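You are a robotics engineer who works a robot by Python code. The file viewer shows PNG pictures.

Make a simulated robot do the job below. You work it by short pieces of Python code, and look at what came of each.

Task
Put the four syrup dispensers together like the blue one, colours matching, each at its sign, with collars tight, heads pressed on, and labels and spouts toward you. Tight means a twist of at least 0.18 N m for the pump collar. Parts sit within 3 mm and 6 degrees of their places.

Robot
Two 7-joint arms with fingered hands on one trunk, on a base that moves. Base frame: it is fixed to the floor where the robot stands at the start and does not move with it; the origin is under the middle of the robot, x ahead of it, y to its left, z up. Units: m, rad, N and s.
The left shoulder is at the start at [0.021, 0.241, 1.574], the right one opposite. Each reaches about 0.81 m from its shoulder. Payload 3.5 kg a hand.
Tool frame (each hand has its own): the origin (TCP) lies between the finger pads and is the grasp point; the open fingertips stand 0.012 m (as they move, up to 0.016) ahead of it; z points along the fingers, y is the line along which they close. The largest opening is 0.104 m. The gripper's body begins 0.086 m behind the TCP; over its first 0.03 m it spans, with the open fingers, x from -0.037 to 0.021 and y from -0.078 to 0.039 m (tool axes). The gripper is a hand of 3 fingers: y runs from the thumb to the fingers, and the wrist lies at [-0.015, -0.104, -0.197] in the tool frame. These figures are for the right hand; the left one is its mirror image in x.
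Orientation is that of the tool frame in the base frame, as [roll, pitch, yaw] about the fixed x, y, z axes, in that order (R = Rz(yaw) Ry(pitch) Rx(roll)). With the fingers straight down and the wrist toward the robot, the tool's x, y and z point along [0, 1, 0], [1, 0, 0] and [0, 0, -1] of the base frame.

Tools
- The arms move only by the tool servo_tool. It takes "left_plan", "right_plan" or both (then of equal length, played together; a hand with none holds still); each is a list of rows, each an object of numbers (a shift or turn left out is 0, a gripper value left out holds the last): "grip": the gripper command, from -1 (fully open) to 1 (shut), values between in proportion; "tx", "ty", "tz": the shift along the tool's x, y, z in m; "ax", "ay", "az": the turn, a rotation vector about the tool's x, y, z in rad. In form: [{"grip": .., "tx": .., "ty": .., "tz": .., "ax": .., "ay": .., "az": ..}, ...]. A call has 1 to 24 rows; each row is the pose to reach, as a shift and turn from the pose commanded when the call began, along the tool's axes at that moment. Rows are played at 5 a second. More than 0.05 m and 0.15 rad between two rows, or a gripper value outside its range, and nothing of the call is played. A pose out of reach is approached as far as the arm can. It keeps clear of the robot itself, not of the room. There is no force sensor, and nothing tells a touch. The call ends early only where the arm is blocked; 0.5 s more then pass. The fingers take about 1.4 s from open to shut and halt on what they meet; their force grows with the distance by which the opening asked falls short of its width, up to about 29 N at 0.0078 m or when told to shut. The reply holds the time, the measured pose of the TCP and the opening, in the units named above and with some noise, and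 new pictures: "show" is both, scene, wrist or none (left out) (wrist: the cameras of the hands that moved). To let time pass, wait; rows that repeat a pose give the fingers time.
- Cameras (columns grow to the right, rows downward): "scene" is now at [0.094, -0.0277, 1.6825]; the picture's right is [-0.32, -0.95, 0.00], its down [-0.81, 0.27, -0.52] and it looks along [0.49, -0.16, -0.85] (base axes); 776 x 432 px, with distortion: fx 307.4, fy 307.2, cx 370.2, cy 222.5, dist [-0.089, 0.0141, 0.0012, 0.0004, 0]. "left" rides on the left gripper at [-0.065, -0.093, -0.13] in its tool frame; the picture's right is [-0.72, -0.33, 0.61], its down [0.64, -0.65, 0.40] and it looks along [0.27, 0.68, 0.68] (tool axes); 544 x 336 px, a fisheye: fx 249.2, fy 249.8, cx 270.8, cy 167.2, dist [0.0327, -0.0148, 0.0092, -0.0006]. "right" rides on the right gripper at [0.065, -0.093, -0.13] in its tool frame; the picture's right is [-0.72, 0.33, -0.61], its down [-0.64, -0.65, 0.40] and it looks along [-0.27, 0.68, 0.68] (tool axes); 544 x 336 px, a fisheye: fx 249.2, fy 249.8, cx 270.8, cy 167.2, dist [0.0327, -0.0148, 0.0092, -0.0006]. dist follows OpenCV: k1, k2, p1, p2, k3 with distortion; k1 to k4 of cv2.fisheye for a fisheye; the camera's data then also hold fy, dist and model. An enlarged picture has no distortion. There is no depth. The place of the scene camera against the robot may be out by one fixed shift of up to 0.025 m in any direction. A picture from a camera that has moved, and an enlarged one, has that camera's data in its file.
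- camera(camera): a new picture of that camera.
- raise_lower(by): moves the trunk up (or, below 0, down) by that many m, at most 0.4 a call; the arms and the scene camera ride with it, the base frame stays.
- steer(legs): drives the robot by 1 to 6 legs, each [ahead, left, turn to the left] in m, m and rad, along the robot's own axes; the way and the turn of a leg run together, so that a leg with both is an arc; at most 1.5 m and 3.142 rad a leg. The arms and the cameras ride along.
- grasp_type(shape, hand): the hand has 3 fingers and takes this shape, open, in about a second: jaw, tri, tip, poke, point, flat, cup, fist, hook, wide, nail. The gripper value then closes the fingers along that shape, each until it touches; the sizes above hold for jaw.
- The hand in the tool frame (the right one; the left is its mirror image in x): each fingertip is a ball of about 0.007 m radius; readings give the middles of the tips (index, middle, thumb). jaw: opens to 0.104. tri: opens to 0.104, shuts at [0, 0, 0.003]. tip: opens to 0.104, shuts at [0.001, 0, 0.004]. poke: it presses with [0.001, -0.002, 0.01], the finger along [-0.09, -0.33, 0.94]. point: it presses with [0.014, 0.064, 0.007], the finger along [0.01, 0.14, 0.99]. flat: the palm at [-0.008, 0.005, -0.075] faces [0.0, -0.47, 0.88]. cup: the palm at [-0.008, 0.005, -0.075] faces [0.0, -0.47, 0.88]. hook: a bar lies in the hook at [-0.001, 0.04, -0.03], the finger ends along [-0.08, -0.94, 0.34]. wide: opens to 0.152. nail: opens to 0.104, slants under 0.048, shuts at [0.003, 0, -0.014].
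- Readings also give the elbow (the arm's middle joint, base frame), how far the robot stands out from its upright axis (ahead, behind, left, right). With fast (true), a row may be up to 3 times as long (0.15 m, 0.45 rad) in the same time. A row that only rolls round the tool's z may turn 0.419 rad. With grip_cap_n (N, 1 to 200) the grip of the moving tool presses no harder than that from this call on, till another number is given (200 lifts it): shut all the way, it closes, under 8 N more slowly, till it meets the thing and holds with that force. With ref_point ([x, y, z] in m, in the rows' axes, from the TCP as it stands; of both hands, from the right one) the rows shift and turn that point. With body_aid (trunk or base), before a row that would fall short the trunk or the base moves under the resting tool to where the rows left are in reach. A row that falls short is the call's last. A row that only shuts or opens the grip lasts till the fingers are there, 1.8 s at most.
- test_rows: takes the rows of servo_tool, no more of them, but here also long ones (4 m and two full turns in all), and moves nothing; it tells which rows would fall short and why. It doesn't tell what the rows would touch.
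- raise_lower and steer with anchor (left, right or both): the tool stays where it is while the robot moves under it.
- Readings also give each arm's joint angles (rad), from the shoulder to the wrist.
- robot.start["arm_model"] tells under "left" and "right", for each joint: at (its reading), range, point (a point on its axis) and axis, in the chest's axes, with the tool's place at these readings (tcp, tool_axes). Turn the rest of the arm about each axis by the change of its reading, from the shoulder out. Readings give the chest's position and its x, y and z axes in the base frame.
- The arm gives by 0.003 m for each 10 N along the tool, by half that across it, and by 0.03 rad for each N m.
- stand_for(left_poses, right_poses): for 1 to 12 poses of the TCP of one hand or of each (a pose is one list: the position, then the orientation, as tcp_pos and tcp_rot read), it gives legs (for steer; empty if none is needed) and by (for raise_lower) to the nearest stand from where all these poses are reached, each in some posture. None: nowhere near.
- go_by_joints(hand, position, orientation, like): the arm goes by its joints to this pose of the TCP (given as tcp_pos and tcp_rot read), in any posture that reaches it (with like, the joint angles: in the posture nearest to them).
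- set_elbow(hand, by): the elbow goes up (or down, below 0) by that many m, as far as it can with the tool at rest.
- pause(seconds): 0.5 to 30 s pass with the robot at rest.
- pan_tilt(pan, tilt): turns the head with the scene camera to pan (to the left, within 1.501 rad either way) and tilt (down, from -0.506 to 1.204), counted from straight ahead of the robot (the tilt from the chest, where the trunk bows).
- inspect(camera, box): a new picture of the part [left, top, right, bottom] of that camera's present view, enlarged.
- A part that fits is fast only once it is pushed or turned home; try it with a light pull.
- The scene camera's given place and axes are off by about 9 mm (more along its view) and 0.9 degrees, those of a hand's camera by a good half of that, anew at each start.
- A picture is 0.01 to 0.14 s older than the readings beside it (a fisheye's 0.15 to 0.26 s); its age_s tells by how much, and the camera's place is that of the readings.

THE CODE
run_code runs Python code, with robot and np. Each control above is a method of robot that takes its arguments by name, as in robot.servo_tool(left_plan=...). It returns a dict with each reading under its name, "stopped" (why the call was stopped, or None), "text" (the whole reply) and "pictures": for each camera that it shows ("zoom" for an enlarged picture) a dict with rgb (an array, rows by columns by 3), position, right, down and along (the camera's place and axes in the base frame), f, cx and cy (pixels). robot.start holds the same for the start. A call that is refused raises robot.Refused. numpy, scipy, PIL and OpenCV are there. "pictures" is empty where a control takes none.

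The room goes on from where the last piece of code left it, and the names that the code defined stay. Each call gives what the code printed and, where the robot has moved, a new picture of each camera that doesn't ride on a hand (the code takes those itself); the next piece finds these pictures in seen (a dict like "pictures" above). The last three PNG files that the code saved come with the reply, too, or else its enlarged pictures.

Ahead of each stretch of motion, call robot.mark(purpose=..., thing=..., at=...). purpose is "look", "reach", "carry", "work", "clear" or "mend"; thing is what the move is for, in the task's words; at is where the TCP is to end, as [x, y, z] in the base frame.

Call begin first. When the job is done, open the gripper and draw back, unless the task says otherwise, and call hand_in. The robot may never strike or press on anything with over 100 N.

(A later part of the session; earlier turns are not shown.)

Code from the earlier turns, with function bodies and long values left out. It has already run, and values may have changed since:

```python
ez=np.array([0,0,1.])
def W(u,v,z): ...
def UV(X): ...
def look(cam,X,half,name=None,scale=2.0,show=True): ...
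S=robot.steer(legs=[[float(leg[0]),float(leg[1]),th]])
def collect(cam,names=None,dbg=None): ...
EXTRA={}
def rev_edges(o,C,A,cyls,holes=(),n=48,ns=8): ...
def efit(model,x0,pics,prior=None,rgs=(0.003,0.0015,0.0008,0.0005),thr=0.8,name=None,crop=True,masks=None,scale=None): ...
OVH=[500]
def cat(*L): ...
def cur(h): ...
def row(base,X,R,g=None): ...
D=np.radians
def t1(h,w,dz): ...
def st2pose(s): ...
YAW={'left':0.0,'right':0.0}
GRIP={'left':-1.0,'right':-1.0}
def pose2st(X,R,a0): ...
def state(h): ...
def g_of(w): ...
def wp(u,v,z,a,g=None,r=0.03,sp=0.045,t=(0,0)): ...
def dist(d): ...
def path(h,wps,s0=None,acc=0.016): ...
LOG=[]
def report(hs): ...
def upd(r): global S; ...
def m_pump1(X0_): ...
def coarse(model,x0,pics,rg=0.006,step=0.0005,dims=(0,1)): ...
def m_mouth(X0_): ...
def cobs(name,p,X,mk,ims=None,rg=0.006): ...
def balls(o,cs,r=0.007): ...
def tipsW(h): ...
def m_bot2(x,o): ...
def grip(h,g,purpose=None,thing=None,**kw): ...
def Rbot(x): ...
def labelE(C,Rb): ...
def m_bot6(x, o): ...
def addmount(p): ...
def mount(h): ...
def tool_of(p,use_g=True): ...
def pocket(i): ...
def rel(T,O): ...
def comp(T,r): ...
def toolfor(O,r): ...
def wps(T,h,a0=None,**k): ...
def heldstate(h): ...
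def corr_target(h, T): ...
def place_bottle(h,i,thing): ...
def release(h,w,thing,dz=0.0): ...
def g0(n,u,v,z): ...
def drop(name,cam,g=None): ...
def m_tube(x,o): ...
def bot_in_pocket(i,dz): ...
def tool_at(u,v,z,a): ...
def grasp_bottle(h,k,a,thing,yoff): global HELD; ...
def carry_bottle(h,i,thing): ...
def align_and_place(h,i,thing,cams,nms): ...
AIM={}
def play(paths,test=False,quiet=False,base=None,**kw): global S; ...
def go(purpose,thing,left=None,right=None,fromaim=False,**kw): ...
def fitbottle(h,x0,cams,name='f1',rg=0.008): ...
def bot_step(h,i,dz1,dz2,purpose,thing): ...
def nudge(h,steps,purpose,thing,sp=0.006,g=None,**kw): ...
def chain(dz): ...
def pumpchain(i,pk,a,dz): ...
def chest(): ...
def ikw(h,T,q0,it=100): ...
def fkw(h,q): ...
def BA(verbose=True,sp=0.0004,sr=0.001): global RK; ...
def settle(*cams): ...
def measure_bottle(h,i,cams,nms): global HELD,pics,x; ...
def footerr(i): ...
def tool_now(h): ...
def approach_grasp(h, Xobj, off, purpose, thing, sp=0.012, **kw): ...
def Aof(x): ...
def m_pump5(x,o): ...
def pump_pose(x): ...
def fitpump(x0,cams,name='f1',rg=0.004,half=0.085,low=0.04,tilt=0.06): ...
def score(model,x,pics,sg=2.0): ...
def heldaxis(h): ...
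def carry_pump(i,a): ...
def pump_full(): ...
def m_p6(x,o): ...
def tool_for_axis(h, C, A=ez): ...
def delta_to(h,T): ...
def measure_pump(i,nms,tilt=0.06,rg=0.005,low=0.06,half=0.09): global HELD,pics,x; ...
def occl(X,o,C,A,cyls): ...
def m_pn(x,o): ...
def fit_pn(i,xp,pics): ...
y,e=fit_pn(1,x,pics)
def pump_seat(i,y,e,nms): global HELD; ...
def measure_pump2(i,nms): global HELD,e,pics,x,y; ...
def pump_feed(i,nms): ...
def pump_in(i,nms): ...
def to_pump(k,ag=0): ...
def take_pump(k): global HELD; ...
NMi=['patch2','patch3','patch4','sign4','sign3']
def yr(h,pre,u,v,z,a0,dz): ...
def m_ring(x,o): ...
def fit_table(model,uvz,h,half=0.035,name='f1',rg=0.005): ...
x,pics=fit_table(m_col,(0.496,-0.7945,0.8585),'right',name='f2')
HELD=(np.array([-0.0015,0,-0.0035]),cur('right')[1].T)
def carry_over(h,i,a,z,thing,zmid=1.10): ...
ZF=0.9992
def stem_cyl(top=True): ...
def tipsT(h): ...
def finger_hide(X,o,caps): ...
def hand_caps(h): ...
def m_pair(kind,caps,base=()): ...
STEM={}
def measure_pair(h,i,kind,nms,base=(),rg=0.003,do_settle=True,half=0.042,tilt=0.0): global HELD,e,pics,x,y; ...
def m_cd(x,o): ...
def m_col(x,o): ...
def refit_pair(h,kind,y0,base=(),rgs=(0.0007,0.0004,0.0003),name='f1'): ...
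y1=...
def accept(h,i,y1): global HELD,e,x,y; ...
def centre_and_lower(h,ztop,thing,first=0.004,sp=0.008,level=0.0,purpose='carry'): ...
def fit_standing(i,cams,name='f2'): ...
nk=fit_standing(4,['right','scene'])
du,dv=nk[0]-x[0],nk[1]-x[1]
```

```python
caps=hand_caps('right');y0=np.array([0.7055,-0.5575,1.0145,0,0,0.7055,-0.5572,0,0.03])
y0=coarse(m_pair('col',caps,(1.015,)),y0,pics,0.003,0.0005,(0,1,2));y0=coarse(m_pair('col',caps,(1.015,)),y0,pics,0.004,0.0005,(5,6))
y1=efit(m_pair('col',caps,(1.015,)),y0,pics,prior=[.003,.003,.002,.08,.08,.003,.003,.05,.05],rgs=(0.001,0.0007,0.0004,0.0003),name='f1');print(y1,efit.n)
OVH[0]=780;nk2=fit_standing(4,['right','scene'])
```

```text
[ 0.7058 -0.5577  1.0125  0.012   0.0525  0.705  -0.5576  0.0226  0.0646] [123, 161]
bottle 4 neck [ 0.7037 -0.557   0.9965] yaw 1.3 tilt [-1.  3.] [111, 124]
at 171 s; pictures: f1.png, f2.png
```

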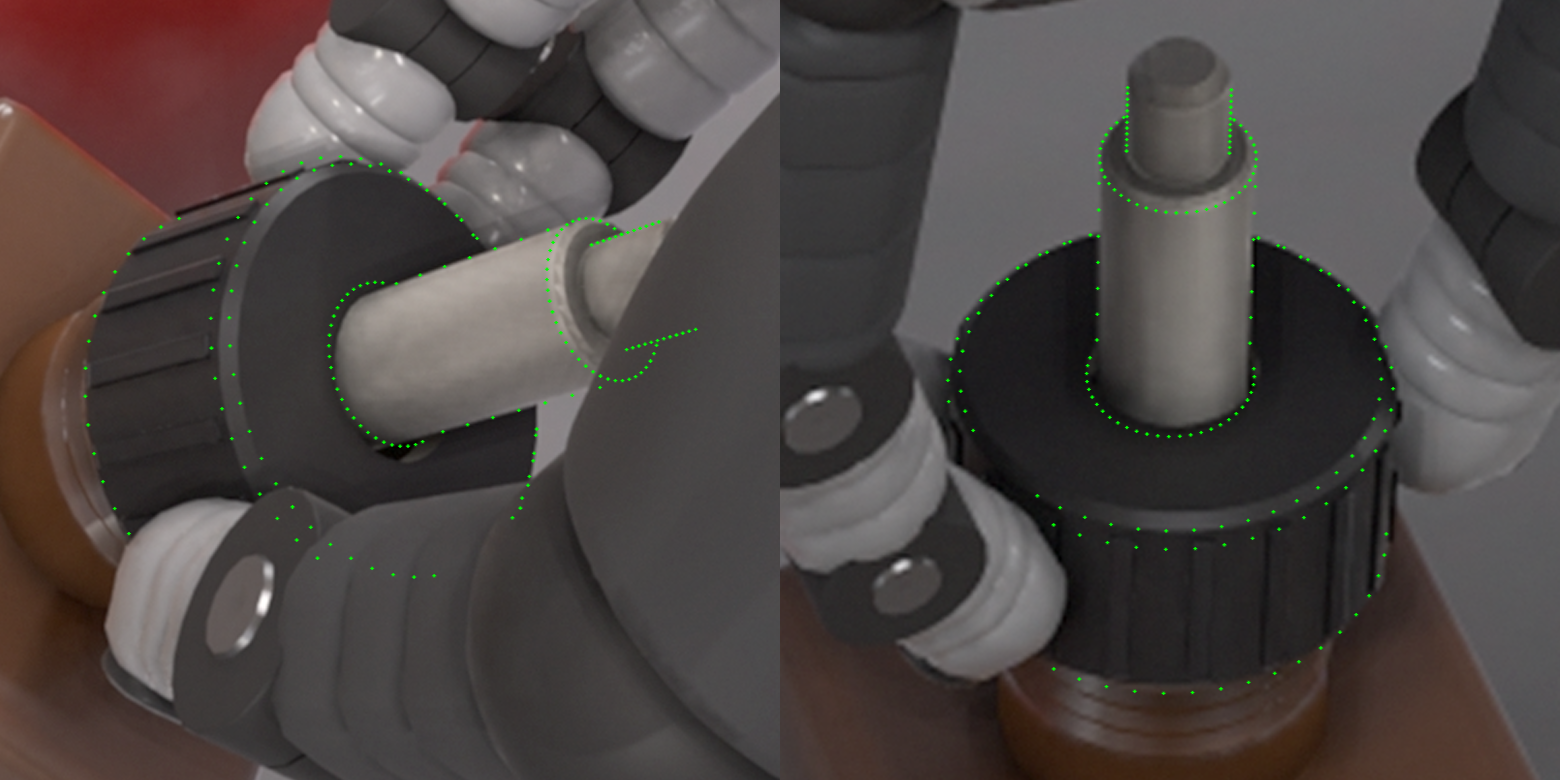

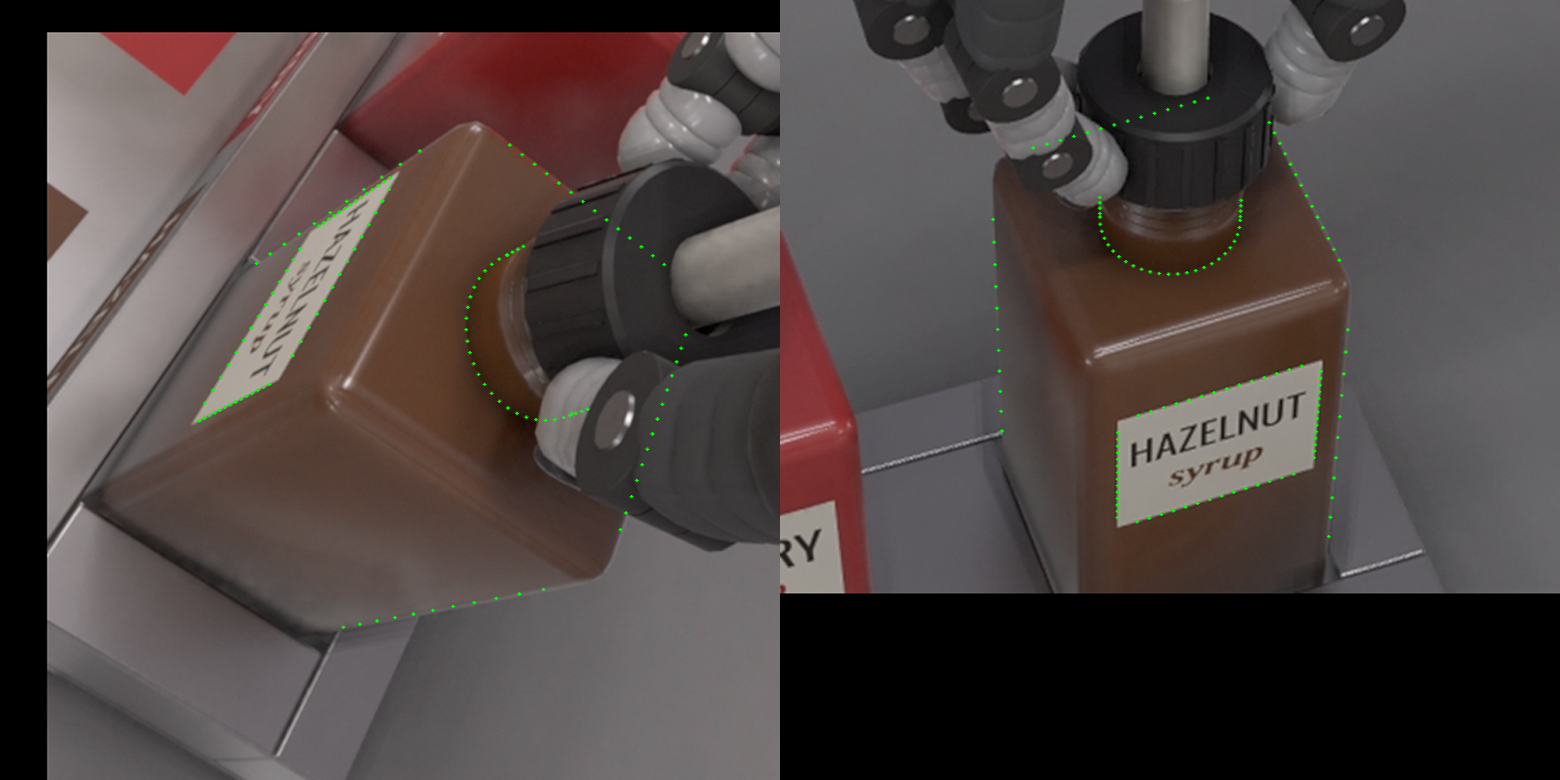

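```python
y0=np.array([0.7068,-0.5577,1.0135,0.012,0.12,0.705,-0.5576,0.0226,0.0646]);y0=coarse(m_pair('col',caps,(1.015,)),y0,pics,0.0015,0.0003,(0,1,2))
y1=efit(m_pair('col',caps,(1.015,)),y0,pics,prior=[.003,.003,.002,.08,.08,.003,.003,.05,.05],rgs=(0.001,0.0007,0.0004,0.0003),name='f2');print(y1,efit.n);accept('right',4,y1)
print('collar bottom centre',UV(W(*x[:3])-0.018*Aof(x)))
nudge('right',[[-0.001,0,0.010],[-0.002,0,0.022]],'mend','pump collar',sp=0.007)
STEM[4]=np.array([0.704,-0.5572,0,0.02])
def measure_pair(h,i,kind,nms,base=(),rg=0.003,do_settle=True,half=0.042,tilt=0.0,rs=0.002):
    global x,y,pics,HELD,e
    if do_settle: settle('scene',h)
    for c in('scene',h): collect(c,nms)
    BA(0);x0=heldaxis(h);N=STEM.get(i,np.r_[UV(EXTRA['neck%d'%i])[:2],0,0])
    X=(W(*x0[:3])+W(N[0],N[1],ZF+0.02))/2;pics=[look(c,X,half) for c in(h,'scene')];caps=hand_caps(h);best=None
    ts=[(0,0)] if not tilt else [(a,b) for a in(-tilt,0,tilt) for b in(-tilt,0,tilt)]
    for t in ts:
        y=np.r_[x0,N];y[3:5]+=t;y=coarse(m_pair(kind,caps,base),y,pics,rg,0.0005,(0,1,2));y=coarse(m_pair(kind,caps,base),y,pics,rs,0.0005,(5,6))
        y=efit(m_pair(kind,caps,base),y,pics,prior=[.003,.003,.002,.05,.05,.002,.002,.02,.02],rgs=(0.0012,0.0007,0.0004))
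        sc=score(m_pair(kind,caps,base),y,pics)
        if best is None or sc>best[0]: best=(sc,y)
    y=efit(m_pair(kind,caps,base),best[1],pics,prior=[.003,.003,.002,.05,.05,.002,.002,.02,.02],rgs=(0.0005,0.0003),name='f1')
    accept(h,i,y);print('part',np.round(x[:3],4),'tilt',np.round(x[3:]*1000),'stem',np.round(y[5:7],4),np.round(y[7:]*1000),efit.n,'\n stem step - part top',np.round(e*1000,2),'held',np.round(HELD[0]*1000,1),S[h+'_fingertips'])
measure_pair('right',4,'col',NMi,rg=0.003,tilt=0.06)
```

```text
[ 0.7066 -0.5583  1.0123  0.053   0.1061  0.705  -0.5576  0.023   0.0661] [132, 172]
collar bottom centre [ 0.7047 -0.5574  0.9945]
right uvz [ 0.6998 -0.5545  1.0229] yaw 89.6 tilt [4.6 8. ] open 0.0278 q [1.171, 0.569, -1.489, 1.091, 1.976, -1.019, -1.306]
t 172.7 stopped None chest [ 0.2105 -0.3913  1.4144]
  reached-aim [ 0.8  0.2  1.3 -6.4 -1.5 -0.2]
('right', 'g55') [ 0.1 -0.   0.5  0.8  0.1 -0.1] rms 0.49 n 12
('scene', 'g55') [ 0.1  0.  -0.1  0.1 -0.1 -0.1] rms 0.22 n 20
part [ 0.7033 -0.557   1.0264] tilt [ 7. 19.] stem [ 0.704 -0.558] [-10.  -1.] [163, 196] 
 stem step - part top [ 0.61 -0.64  9.5 ] held [-3.5 -1.7 -3.4] [[0.0061, 0.0175, 0.0039], [-0.0111, 0.0197, 0.0037], [0.0003, -0.0251, 0.0032]]
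at 173 s; pictures: scene, f2.png, f1.png
```

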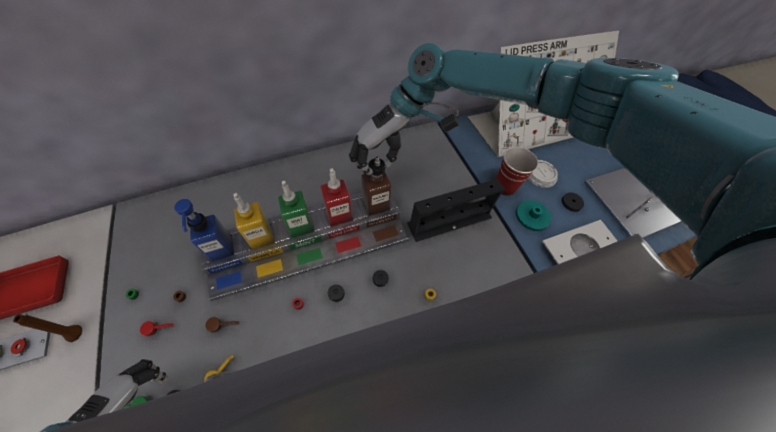

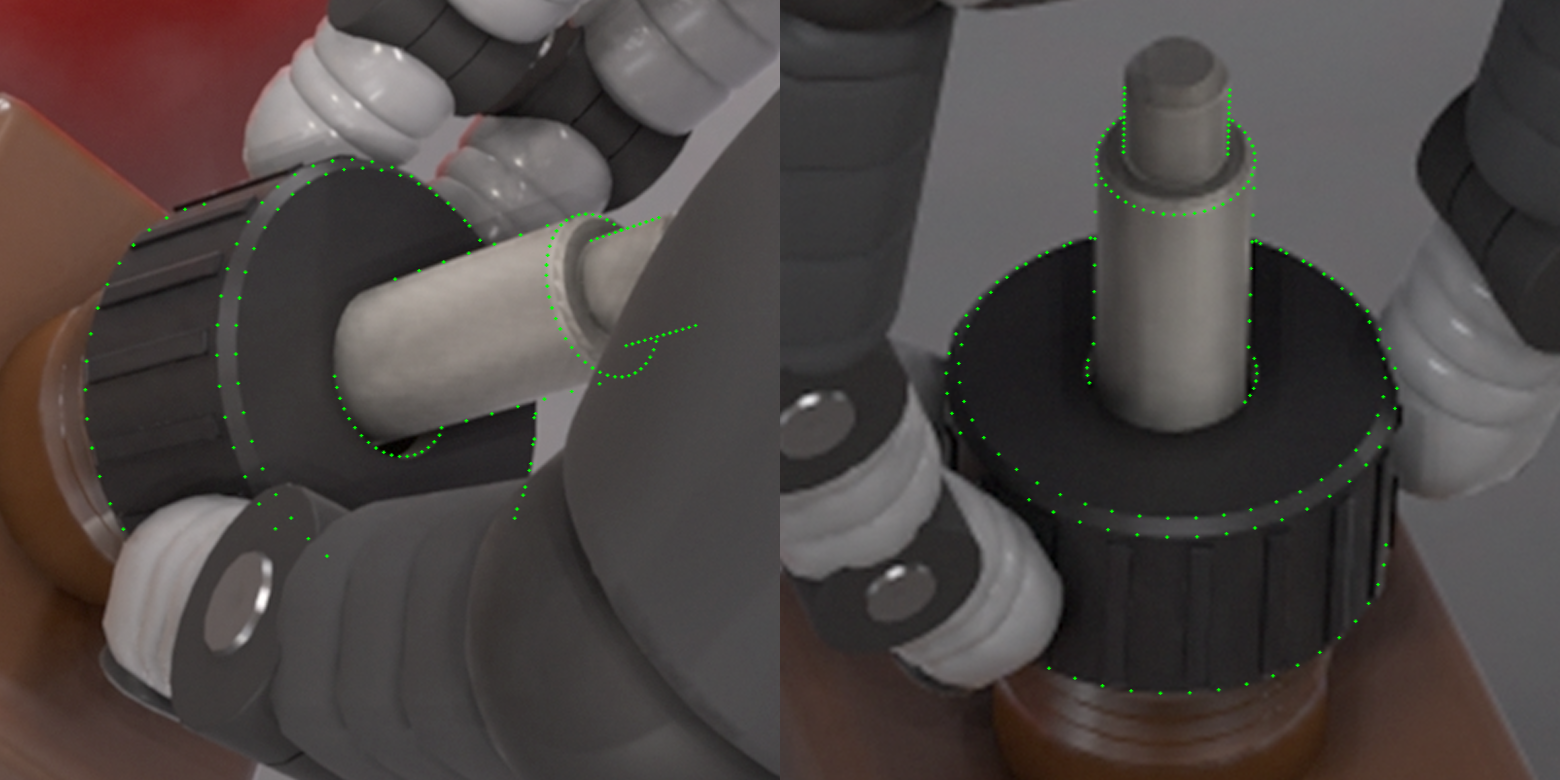

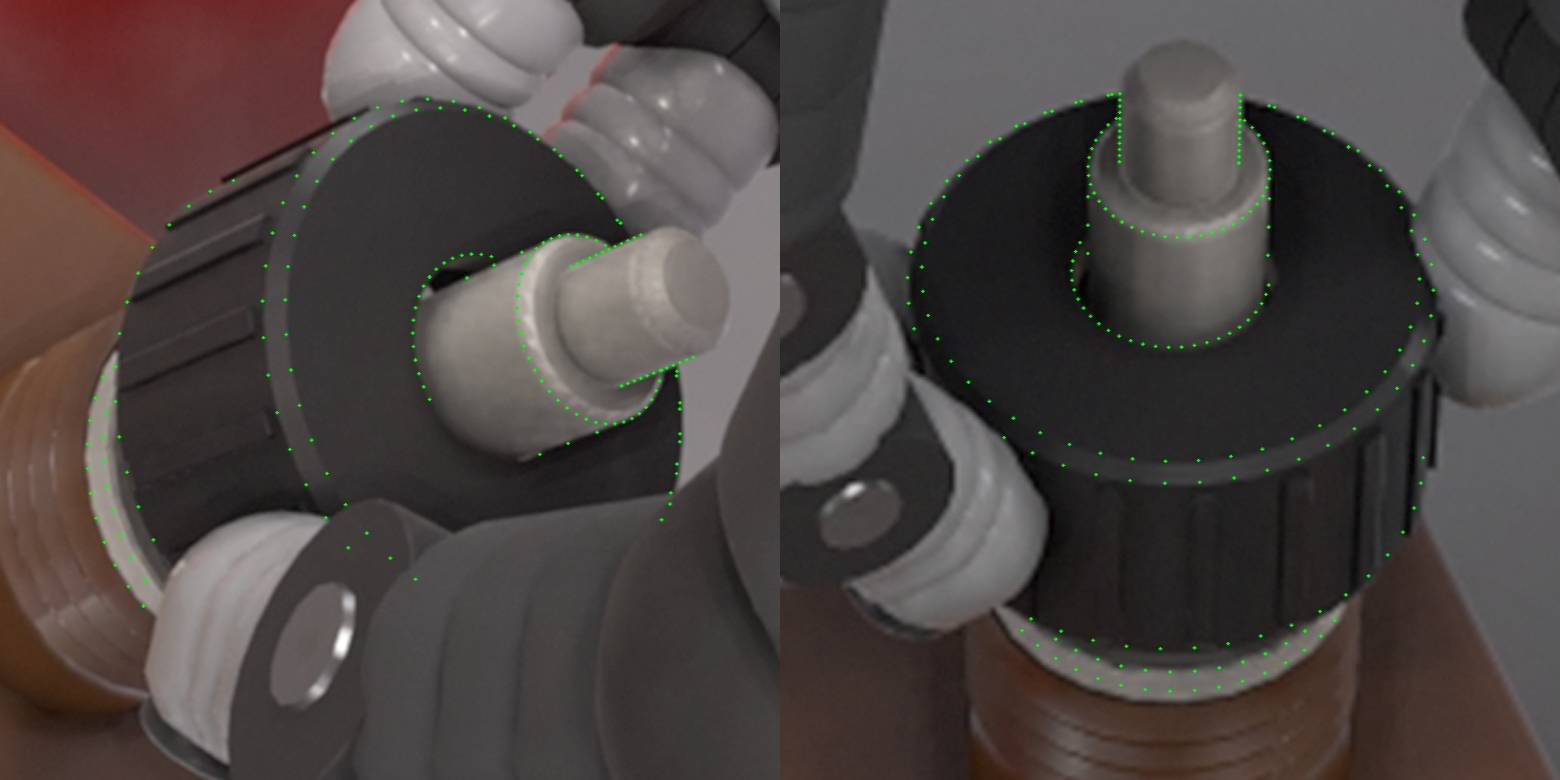

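```python
def lower_to_neck(h,nk,ztop,level=0.8,purpose='carry',first=0.003):
    global e
    A=Aof(x);bot=UV(W(*x[:3])-0.018*A);A2=A*(1-level)+level*ez;A2/=np.linalg.norm(A2)
    topnew=UV(W(nk[0],nk[1],0)+0.018*A2);e=np.array([topnew[0]-x[0],topnew[1]-x[1],0]);print('lateral',e*1000)
    return centre_and_lower(h,ztop,'pump collar',first=first,sp=0.006,level=level,purpose=purpose)
nk=np.array([0.7034,-0.5569])
lower_to_neck('right',nk,1.0165,purpose='mend')
measure_pair('right',4,'col',NMi,rg=0.002,base=(1.02,));print('bottom - neck',(UV(W(*x[:3])-0.018*Aof(x))[:2]-nk)*1000)
```

```text
lateral [0.1258 0.0738 0.    ]
right uvz [ 0.6988 -0.5553  1.0122] yaw 89.8 tilt [ 1.6 -6. ] open 0.0278 q [1.152, 0.56, -1.485, 1.077, 1.967, -1.005, -1.328]
t 174.0 stopped None chest [ 0.2106 -0.3914  1.4144]
  reached-aim [-0.4 -0.7  0.6 -3.4  1.   0.8]
('right', 'g56') [-0.2 -1.   0.  -1.3  0.5 -0.7] rms 0.53 n 12
('scene', 'g56') [ 0.1 -0.  -0.1  0.1 -0.1 -0.1] rms 0.23 n 20
part [ 0.7029 -0.5573  1.0167] tilt [10. -6.] stem [ 0.7035 -0.5579] [-7.  6.] [127, 170] 
 stem step - part top [ 0.83 -0.38 19.16] held [-3.  -2.  -3.4] [[0.0061, 0.0175, 0.0039], [-0.0111, 0.0197, 0.0037], [0.0003, -0.0251, 0.0032]]
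bottom - neck [-0.3917 -0.1655]
at 174 s; pictures: scene, f1.png
```

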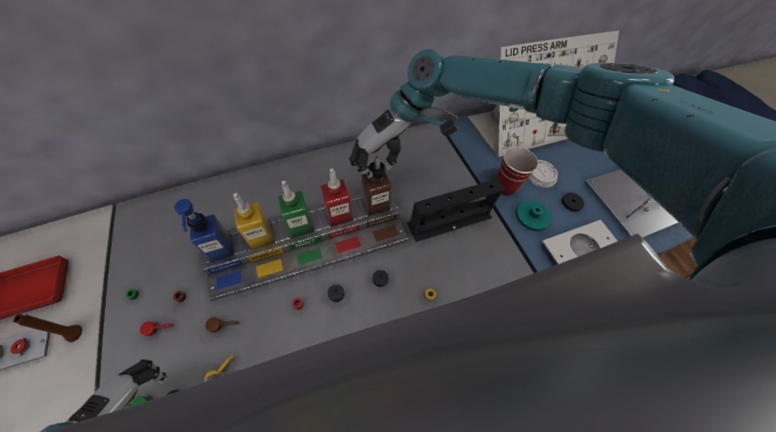

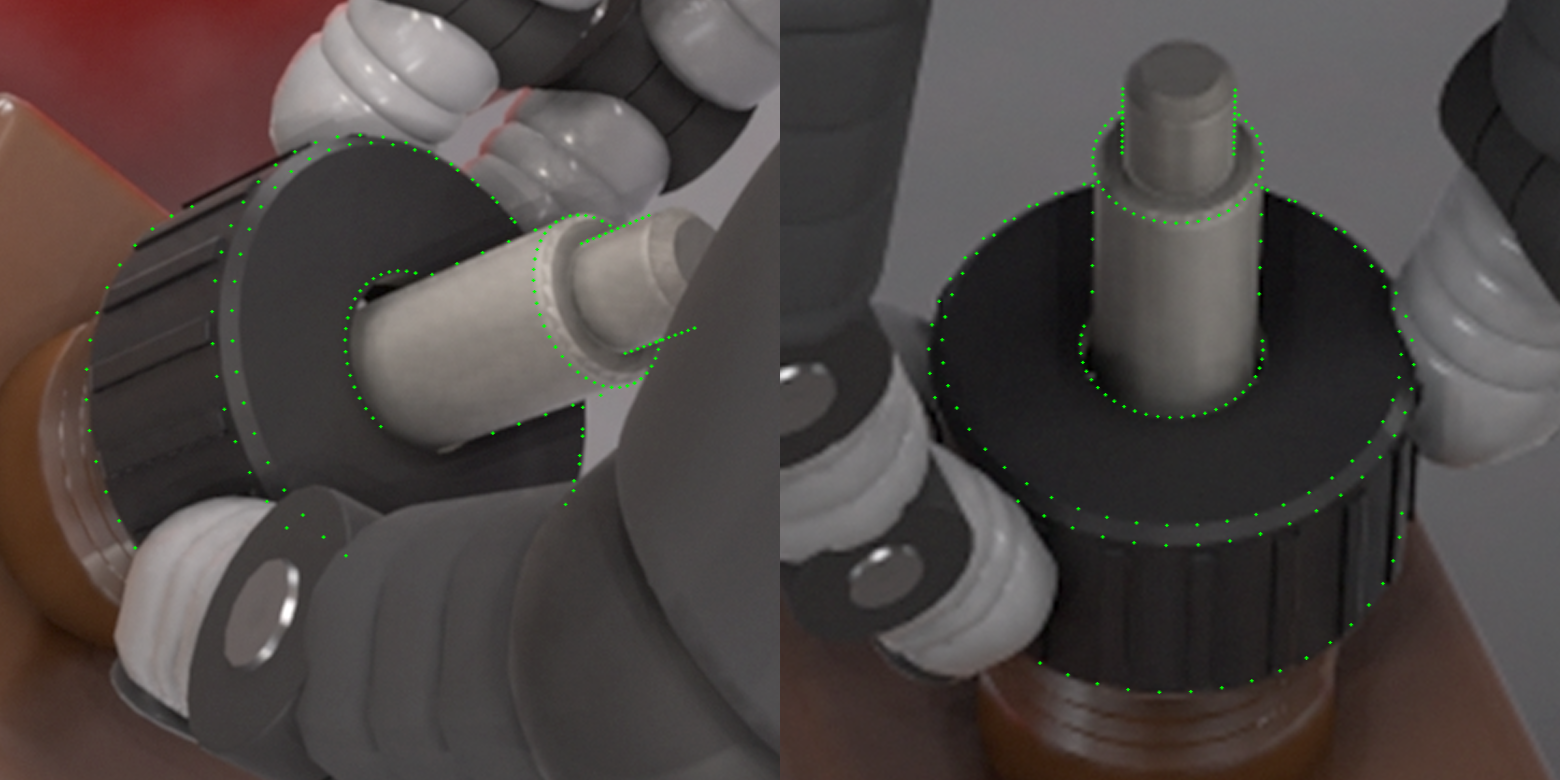

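```python
nudge('right',[[0,0,-0.006]],'carry','pump collar',sp=0.004)
measure_pair('right',4,'col',NMi,rg=0.002,base=(1.02,));print('bottom - neck',(UV(W(*x[:3])-0.018*Aof(x))[:2]-nk)*1000)
```

```text
right uvz [ 0.6995 -0.5548  1.0079] yaw 89.9 tilt [ 2.6 -6. ] open 0.0278 q [1.141, 0.552, -1.482, 1.061, 1.967, -1.002, -1.34]
t 175.1 stopped None chest [ 0.2107 -0.3912  1.4144]
  reached-aim [ 0.4 -0.1  2.3 -1.4  2.   0.8]
('right', 'g57') [ 1.1  0.4 -0.2  0.2 -2.1 -1.2] rms 0.40 n 12
('scene', 'g57') [ 0.1  0.  -0.1 -0.1 -0.1  0.2] rms 0.24 n 20
part [ 0.7023 -0.5571  1.0119] tilt [ 1. -6.] stem [ 0.7031 -0.5578] [-4.  4.] [130, 187] 
 stem step - part top [ 0.91 -0.53 23.99] held [-3.  -1.8 -3.3] [[0.0061, 0.0175, 0.0039], [-0.0111, 0.0197, 0.0037], [0.0012, -0.0239, 0.0036]]
bottom - neck [-0.9723 -0.1846]
at 176 s; pictures: scene, f1.png
```

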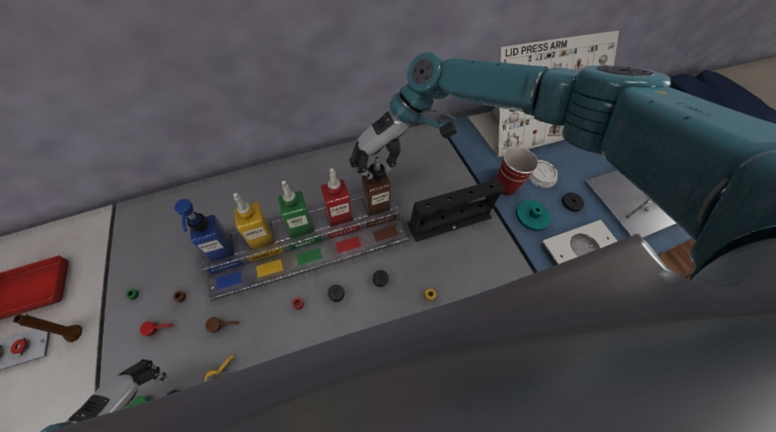

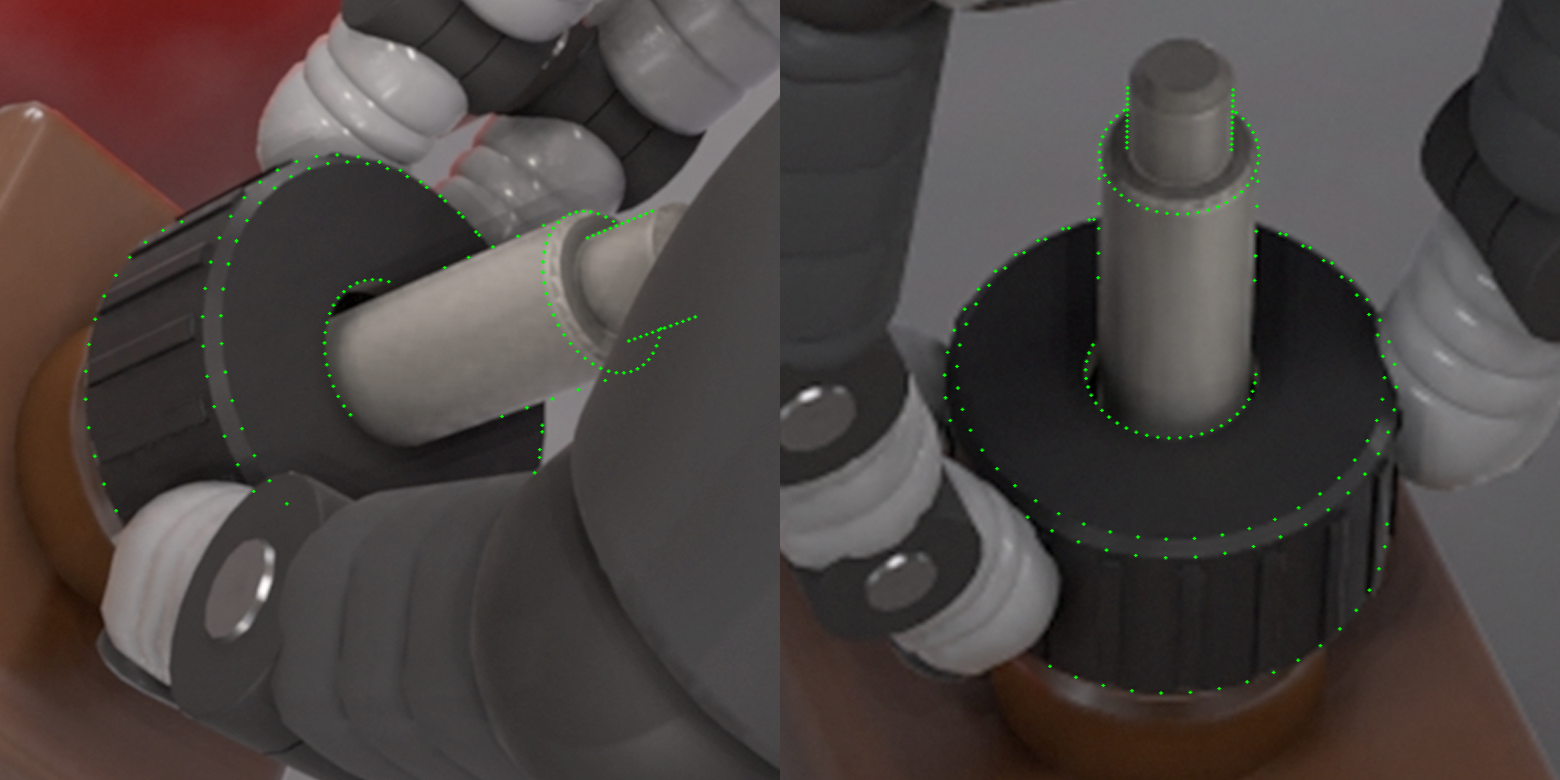

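```python
nudge('right',[[0.0004,0,-0.004]],'carry','pump collar',sp=0.004)
measure_pair('right',4,'col',NMi,rg=0.002,base=(1.02,));print('bottom - neck',(UV(W(*x[:3])-0.018*Aof(x))[:2]-nk)*1000);print(LOG[-2]['text'])
```

```text
right uvz [ 0.6999 -0.5554  1.0045] yaw 89.8 tilt [ 3.6 -6. ] open 0.0277 q [1.134, 0.546, -1.478, 1.047, 1.969, -1.002, -1.353]
t 176.4 stopped None chest [ 0.2104 -0.3911  1.4144]
  reached-aim [ 0.4 -0.7  2.9 -3.4  3.   0.8]
('right', 'g58') [-0.4 -0.5  0.4 -0.   0.9  1.2] rms 0.56 n 12
('scene', 'g58') [ 0.  -0.  -0.   0.1 -0.  -0.1] rms 0.22 n 20
part [ 0.7033 -0.5575  1.0083] tilt [ 1. -1.] stem [ 0.7037 -0.5583] [0. 2.] [121, 162] 
 stem step - part top [ 0.45 -0.75 27.64] held [-3.1 -1.9 -3.9] [[0.0061, 0.0175, 0.0039], [-0.0121, 0.0184, 0.0031], [-0.0009, -0.0234, 0.0032]]
bottom - neck [-0.0893 -0.5847]
clock: 176.4
left_tcp_pos: [0.3982, 0.0631, 0.9284]
left_tcp_rot: [3.137, 0.004, 1.371]
left_opening: 0.0625
left_shape: jaw
left_fingertips: [[-0.0052, 0.0376, 0.0034], [0.0115, 0.038, 0.0026], [0.0001, -0.0392, 0.0036]]
left_joint angles: [0.368, 1.511, -1.658, 2.053, -0.909, -0.429, 2.009]
left_elbow: [0.2064, 0.1997, 1.3695]
right_tcp_pos: [0.8081, -0.3812, 1.0045]
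right_tcp_rot: [3.138, 0.006, -2.915]
right_opening: 0.0277
right_shape: jaw
right_fingertips: [[0.0061, 0.0175, 0.0039], [-0.0121, 0.0184, 0.0031], [-0.0009, -0.0234, 0.0032]]
right_joint angles: [1.134, 0.546, -1.478, 1.047, 1.969, -1.002, -1.353]
right_elbow: [0.636, -0.6376, 1.2967]
right joints allow a turn about the tool's z of: [0.524, -0.524]
trunk travel left (down, up): [-0.508, 0.246]
robot x, y, heading: [0.2876, -0.3351, 0.219]
stands out: [0.559, 0.24, 0.603, 0.438]
chest position: [0.294, -0.3328, 1.4144]
chest axes: [[0.9753, 0.2197, -0.0204], [-0.2198, 0.9756, -0.0002], [0.0198, 0.0046, 0.9998]]
head pan, tilt: [-0.321, 1.025]
at 177 s; pictures: scene, f1.png
```

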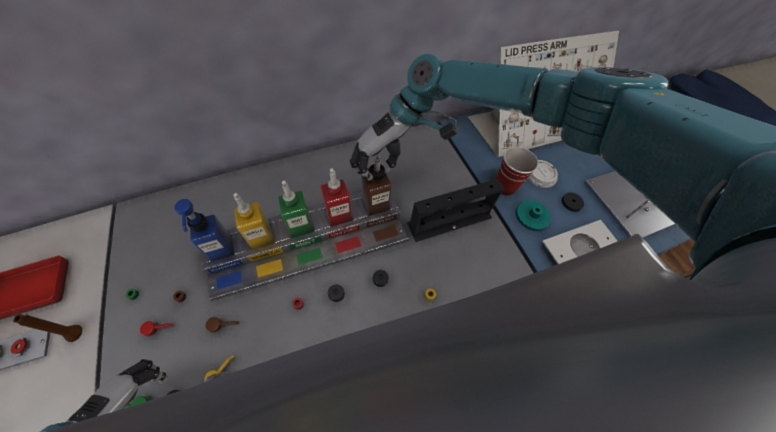

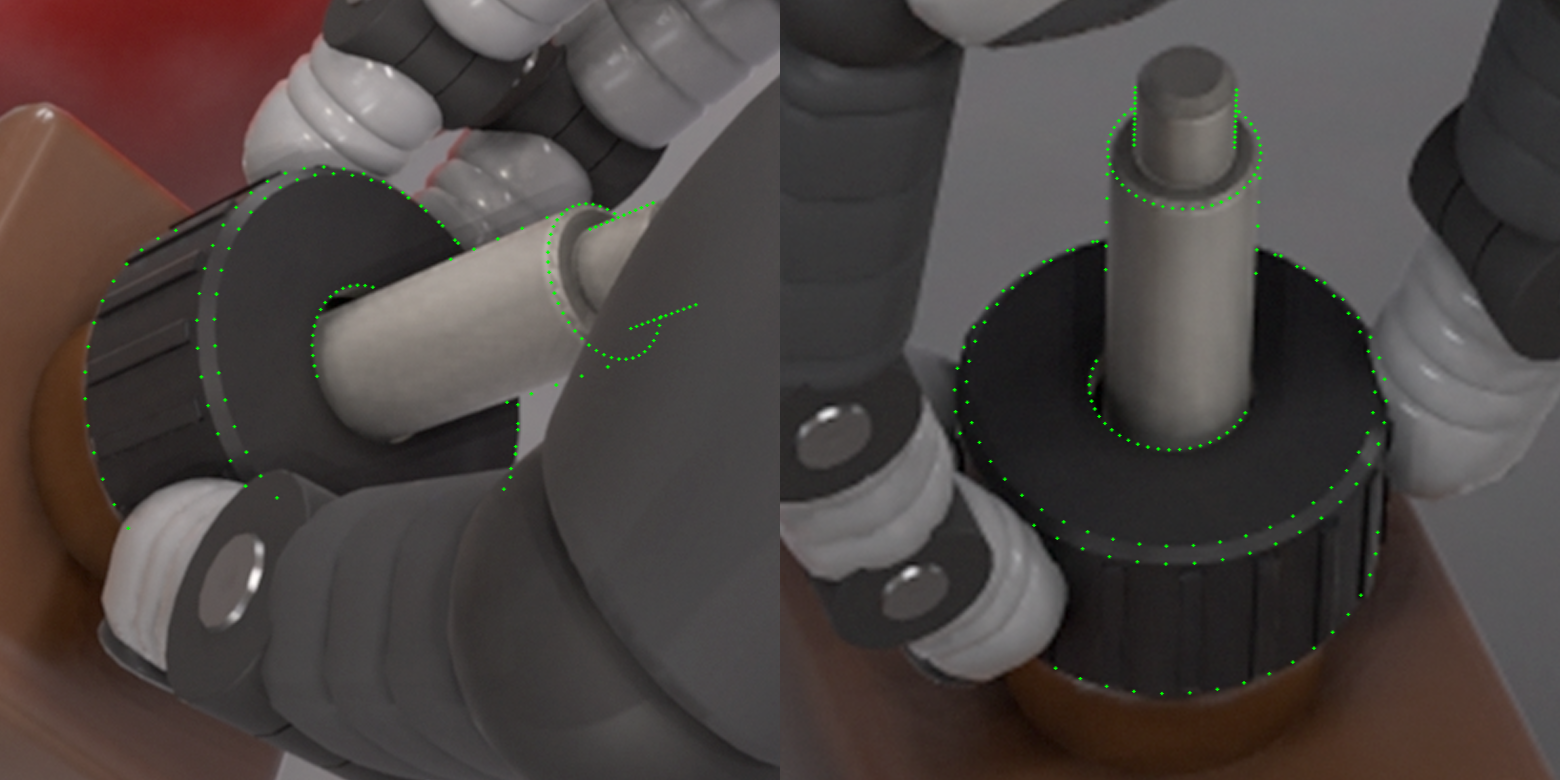

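```python
nudge('right',[[0,0.0003,-0.003]],'carry','pump collar',sp=0.004)
measure_pair('right',4,'col',NMi,rg=0.002,base=(1.02,));print('bottom - neck',(UV(W(*x[:3])-0.018*Aof(x))[:2]-nk)*1000)
```

```text
right uvz [ 0.7001 -0.5551  1.004 ] yaw 89.8 tilt [ 3.6 -6. ] open 0.0278 q [1.133, 0.543, -1.477, 1.04, 1.969, -1.002, -1.356]
t 177.3 stopped None chest [ 0.2082 -0.3903  1.4145]
  reached-aim [ 0.5 -0.8  5.4 -3.4  3.   0.8]
('right', 'g59') [ 0.6 -0.1  0.2  0.1 -1.  -0.2] rms 0.53 n 12
('scene', 'g59') [ 0.1 -0.  -0.1 -0.1  0.   0.1] rms 0.24 n 20
part [ 0.703  -0.5569  1.0084] tilt [-2. -2.] stem [ 0.7037 -0.5575] [  3. -10.] [122, 173] 
 stem step - part top [ 0.26 -0.73 27.52] held [-3.1 -1.7 -4.2] [[0.0061, 0.0175, 0.0039], [-0.0121, 0.0184, 0.0031], [-0.0009, -0.0234, 0.0032]]
bottom - neck [-0.3283 -0.0247]
at 178 s; pictures: scene, f1.png
```

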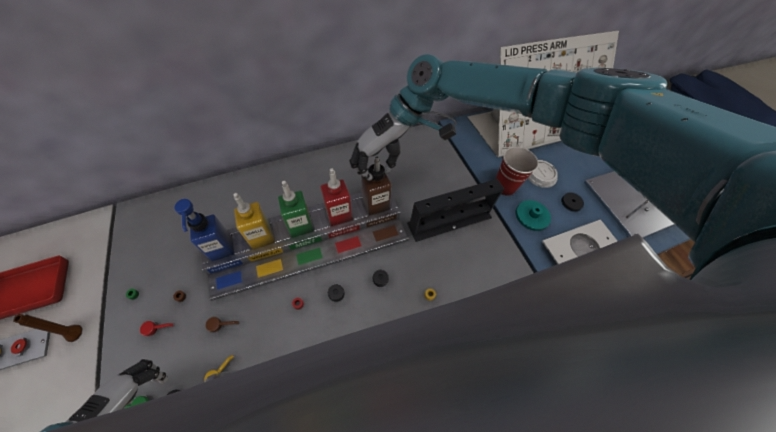

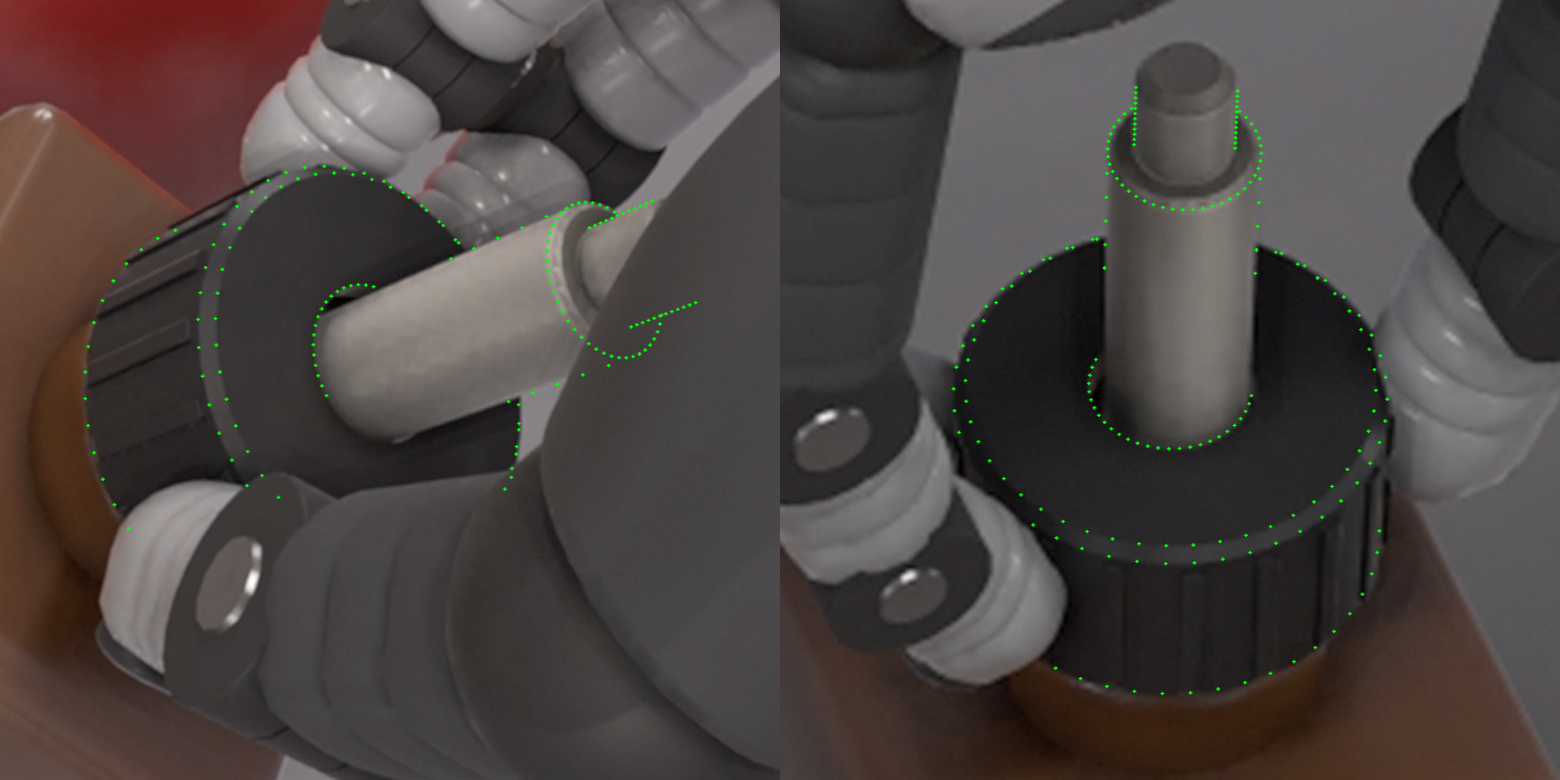

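```python
def turn_rows(h,dang,axis_off,dz=0.0,step=0.14,g=None,dtilt=(0,0)):
    s0=AIM[h].copy();C=s0[:2]+axis_off;n=int(np.ceil(abs(dang)/step))+1
    w=np.ones(n);w[0]=w[-1]=0.5;f=np.cumsum(w)/w.sum();out=[]
    for t in f:
        a=dang*t;Q=np.array([[np.cos(a),-np.sin(a)],[np.sin(a),np.cos(a)]])
        out.append(np.r_[C-Q@axis_off,s0[2]+dz*t,s0[3]+a,Q@s0[4:6],GRIP[h] if g is None else g])
    return np.array(out)
def do_rows(h,rows,purpose,thing,**kw):
    base={h:st2pose(AIM[h])};t,n=play({h:rows},test=True,base=base)
    if 'short' in t: print('NOT MOVED',t);return None
    robot.mark(purpose=purpose,thing=thing,at=list(map(float,W(*rows[-1][:3]))))
    return play({h:rows},base=base,**kw)
off=UV(tool_now('right')[1]@HELD[0])[:2];print(off)
rows=turn_rows('right',D(-187),off,-0.0003,step=0.143);print(len(rows))
r=do_rows('right',rows,'work','pump collar')
measure_pair('right',4,'col',NMi,rg=0.003,base=(1.02,))
```

```text
[ 0.0031 -0.0018]
24
NOT MOVED right hand would fall short: row 23, 24 (row 23: the arm is stretched; short by 0.001 m and 2.548 rad; another posture of the arm reaches the last pose; with body_aid the robot looks for a place from which the rows are in reach)
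('right', 'g60') [ 0.5 -0.1  0.1 -0.  -0.8 -0.7] rms 0.41 n 12
('scene', 'g60') [ 0.1 -0.  -0.1 -0.   0.   0.1] rms 0.24 n 20
part [ 0.703  -0.557   1.0083] tilt [ 1. -1.] stem [ 0.7041 -0.5578] [4. 5.] [112, 170] 
 stem step - part top [ 1.27 -1.03 27.62] held [-3.2 -1.8 -4.2] [[0.0061, 0.0175, 0.0039], [-0.0121, 0.0184, 0.0031], [-0.0009, -0.0234, 0.0032]]
at 178 s; pictures: scene, f1.png
```

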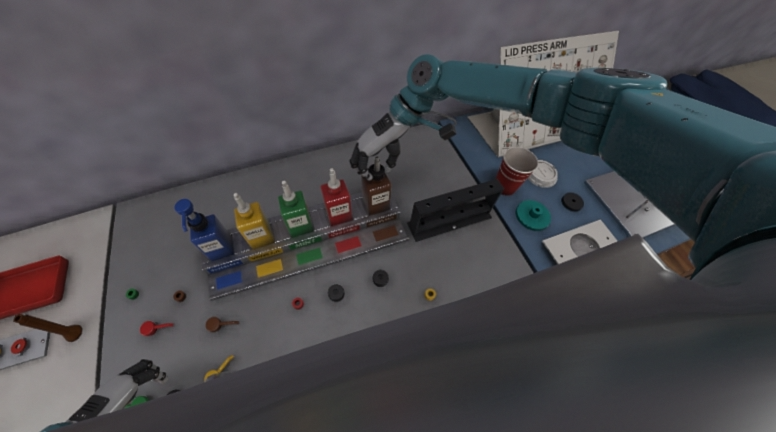

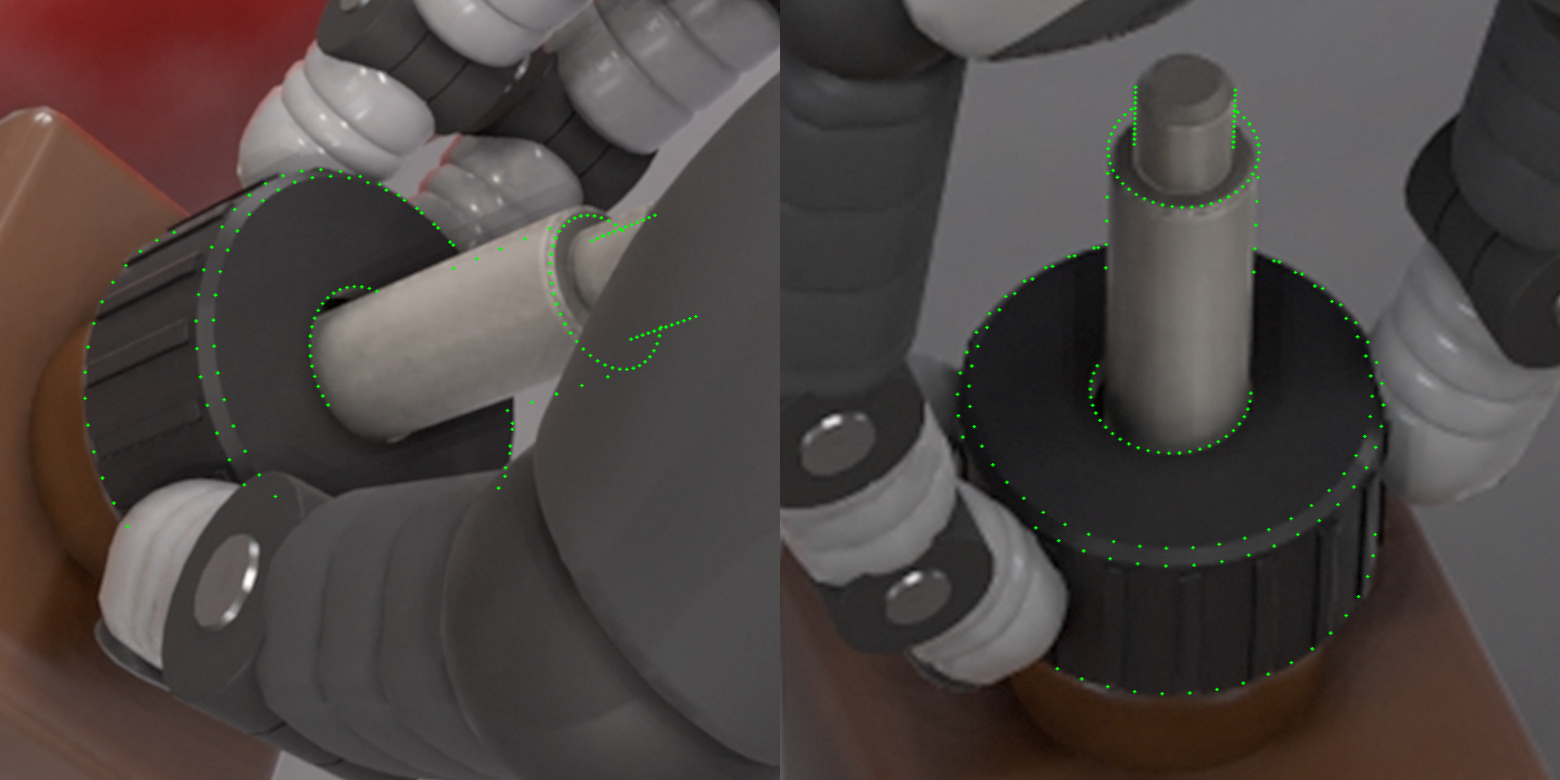

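```python
def mkrows(b,ss):
    out=[];prev=np.zeros(3)
    for s in ss:
        d=row(b,*st2pose(s),s[6]);r=np.array([d['ax'],d['ay'],d['az']]);n=np.linalg.norm(r)
        if n>1e-6:
            r2=r-2*np.pi*r/n
            if np.linalg.norm(r2-prev)<np.linalg.norm(r-prev): r=r2
        prev=r;d.update(ax=float(r[0]),ay=float(r[1]),az=float(r[2]));out.append(d)
    return out
def play(paths,test=False,quiet=False,base=None,**kw):
    n=max(len(p) for p in paths.values());paths={h:np.vstack([p]+[p[-1:]]*(n-len(p))) for h,p in paths.items()}
    base={h:(base or {}).get(h) or cur(h) for h in paths}
    if test:
        idx=np.unique(np.round(np.linspace(0,n-1,min(n,24))).astype(int))
        t=robot.test_rows(**{h+'_plan':mkrows(base[h],p[idx]) for h,p in paths.items()})['text']
        return '\n'.join(l for l in t.split('\n') if 'fingertips' not in l),n
    for ch in np.array_split(np.arange(n),int(np.ceil(n/24))):
        r=robot.servo_tool(**{h+'_plan':mkrows(base[h],p[ch]) for h,p in paths.items()},**kw);upd(r)
        for h,p in paths.items(): base[h]=st2pose(p[ch[-1]]);GRIP[h]=p[ch[-1]][6];YAW[h]=p[ch[-1]][3];AIM[h]=p[ch[-1]][:6].copy()
        if r['stopped']: print(r['text']);break
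    if not quiet:
        report(paths)
        for h in paths: print('  reached-aim',np.round((state(h)-AIM[h])*1000,1))
    return r
rows=turn_rows('right',D(-180),off,-0.0003,step=0.14);print(len(rows))
r=do_rows('right',rows,'work','pump collar')
if r: measure_pair('right',4,'col',NMi,rg=0.003,base=(1.02,))
```

```text
24
right uvz [ 0.7057 -0.5588  1.0021] yaw -89.8 tilt [2.6 2. ] open 0.0266 q [0.962, 0.084, -1.15, 0.974, 0.391, -1.922, 2.279]
t 183.4 stopped None chest [ 0.2099 -0.3915  1.4145]
  reached-aim [ 0.  -0.9  3.8  4.   3.2 -4.8]
('scene', 'g61') [ 0.  -0.  -0.1 -0.1  0.   0.2] rms 0.24 n 20
part [ 0.7013 -0.5574  1.0081] tilt [-5.  3.] stem [ 0.7032 -0.5588] [ 2. 14.] [99, 169] 
 stem step - part top [ 2.41 -1.44 27.75] held [-2.9 -1.6 -4.6] [[0.0048, 0.0175, 0.0043], [-0.0119, 0.0183, 0.0034], [-0.0009, -0.0234, 0.0032]]
at 184 s; pictures: scene, f1.png
```

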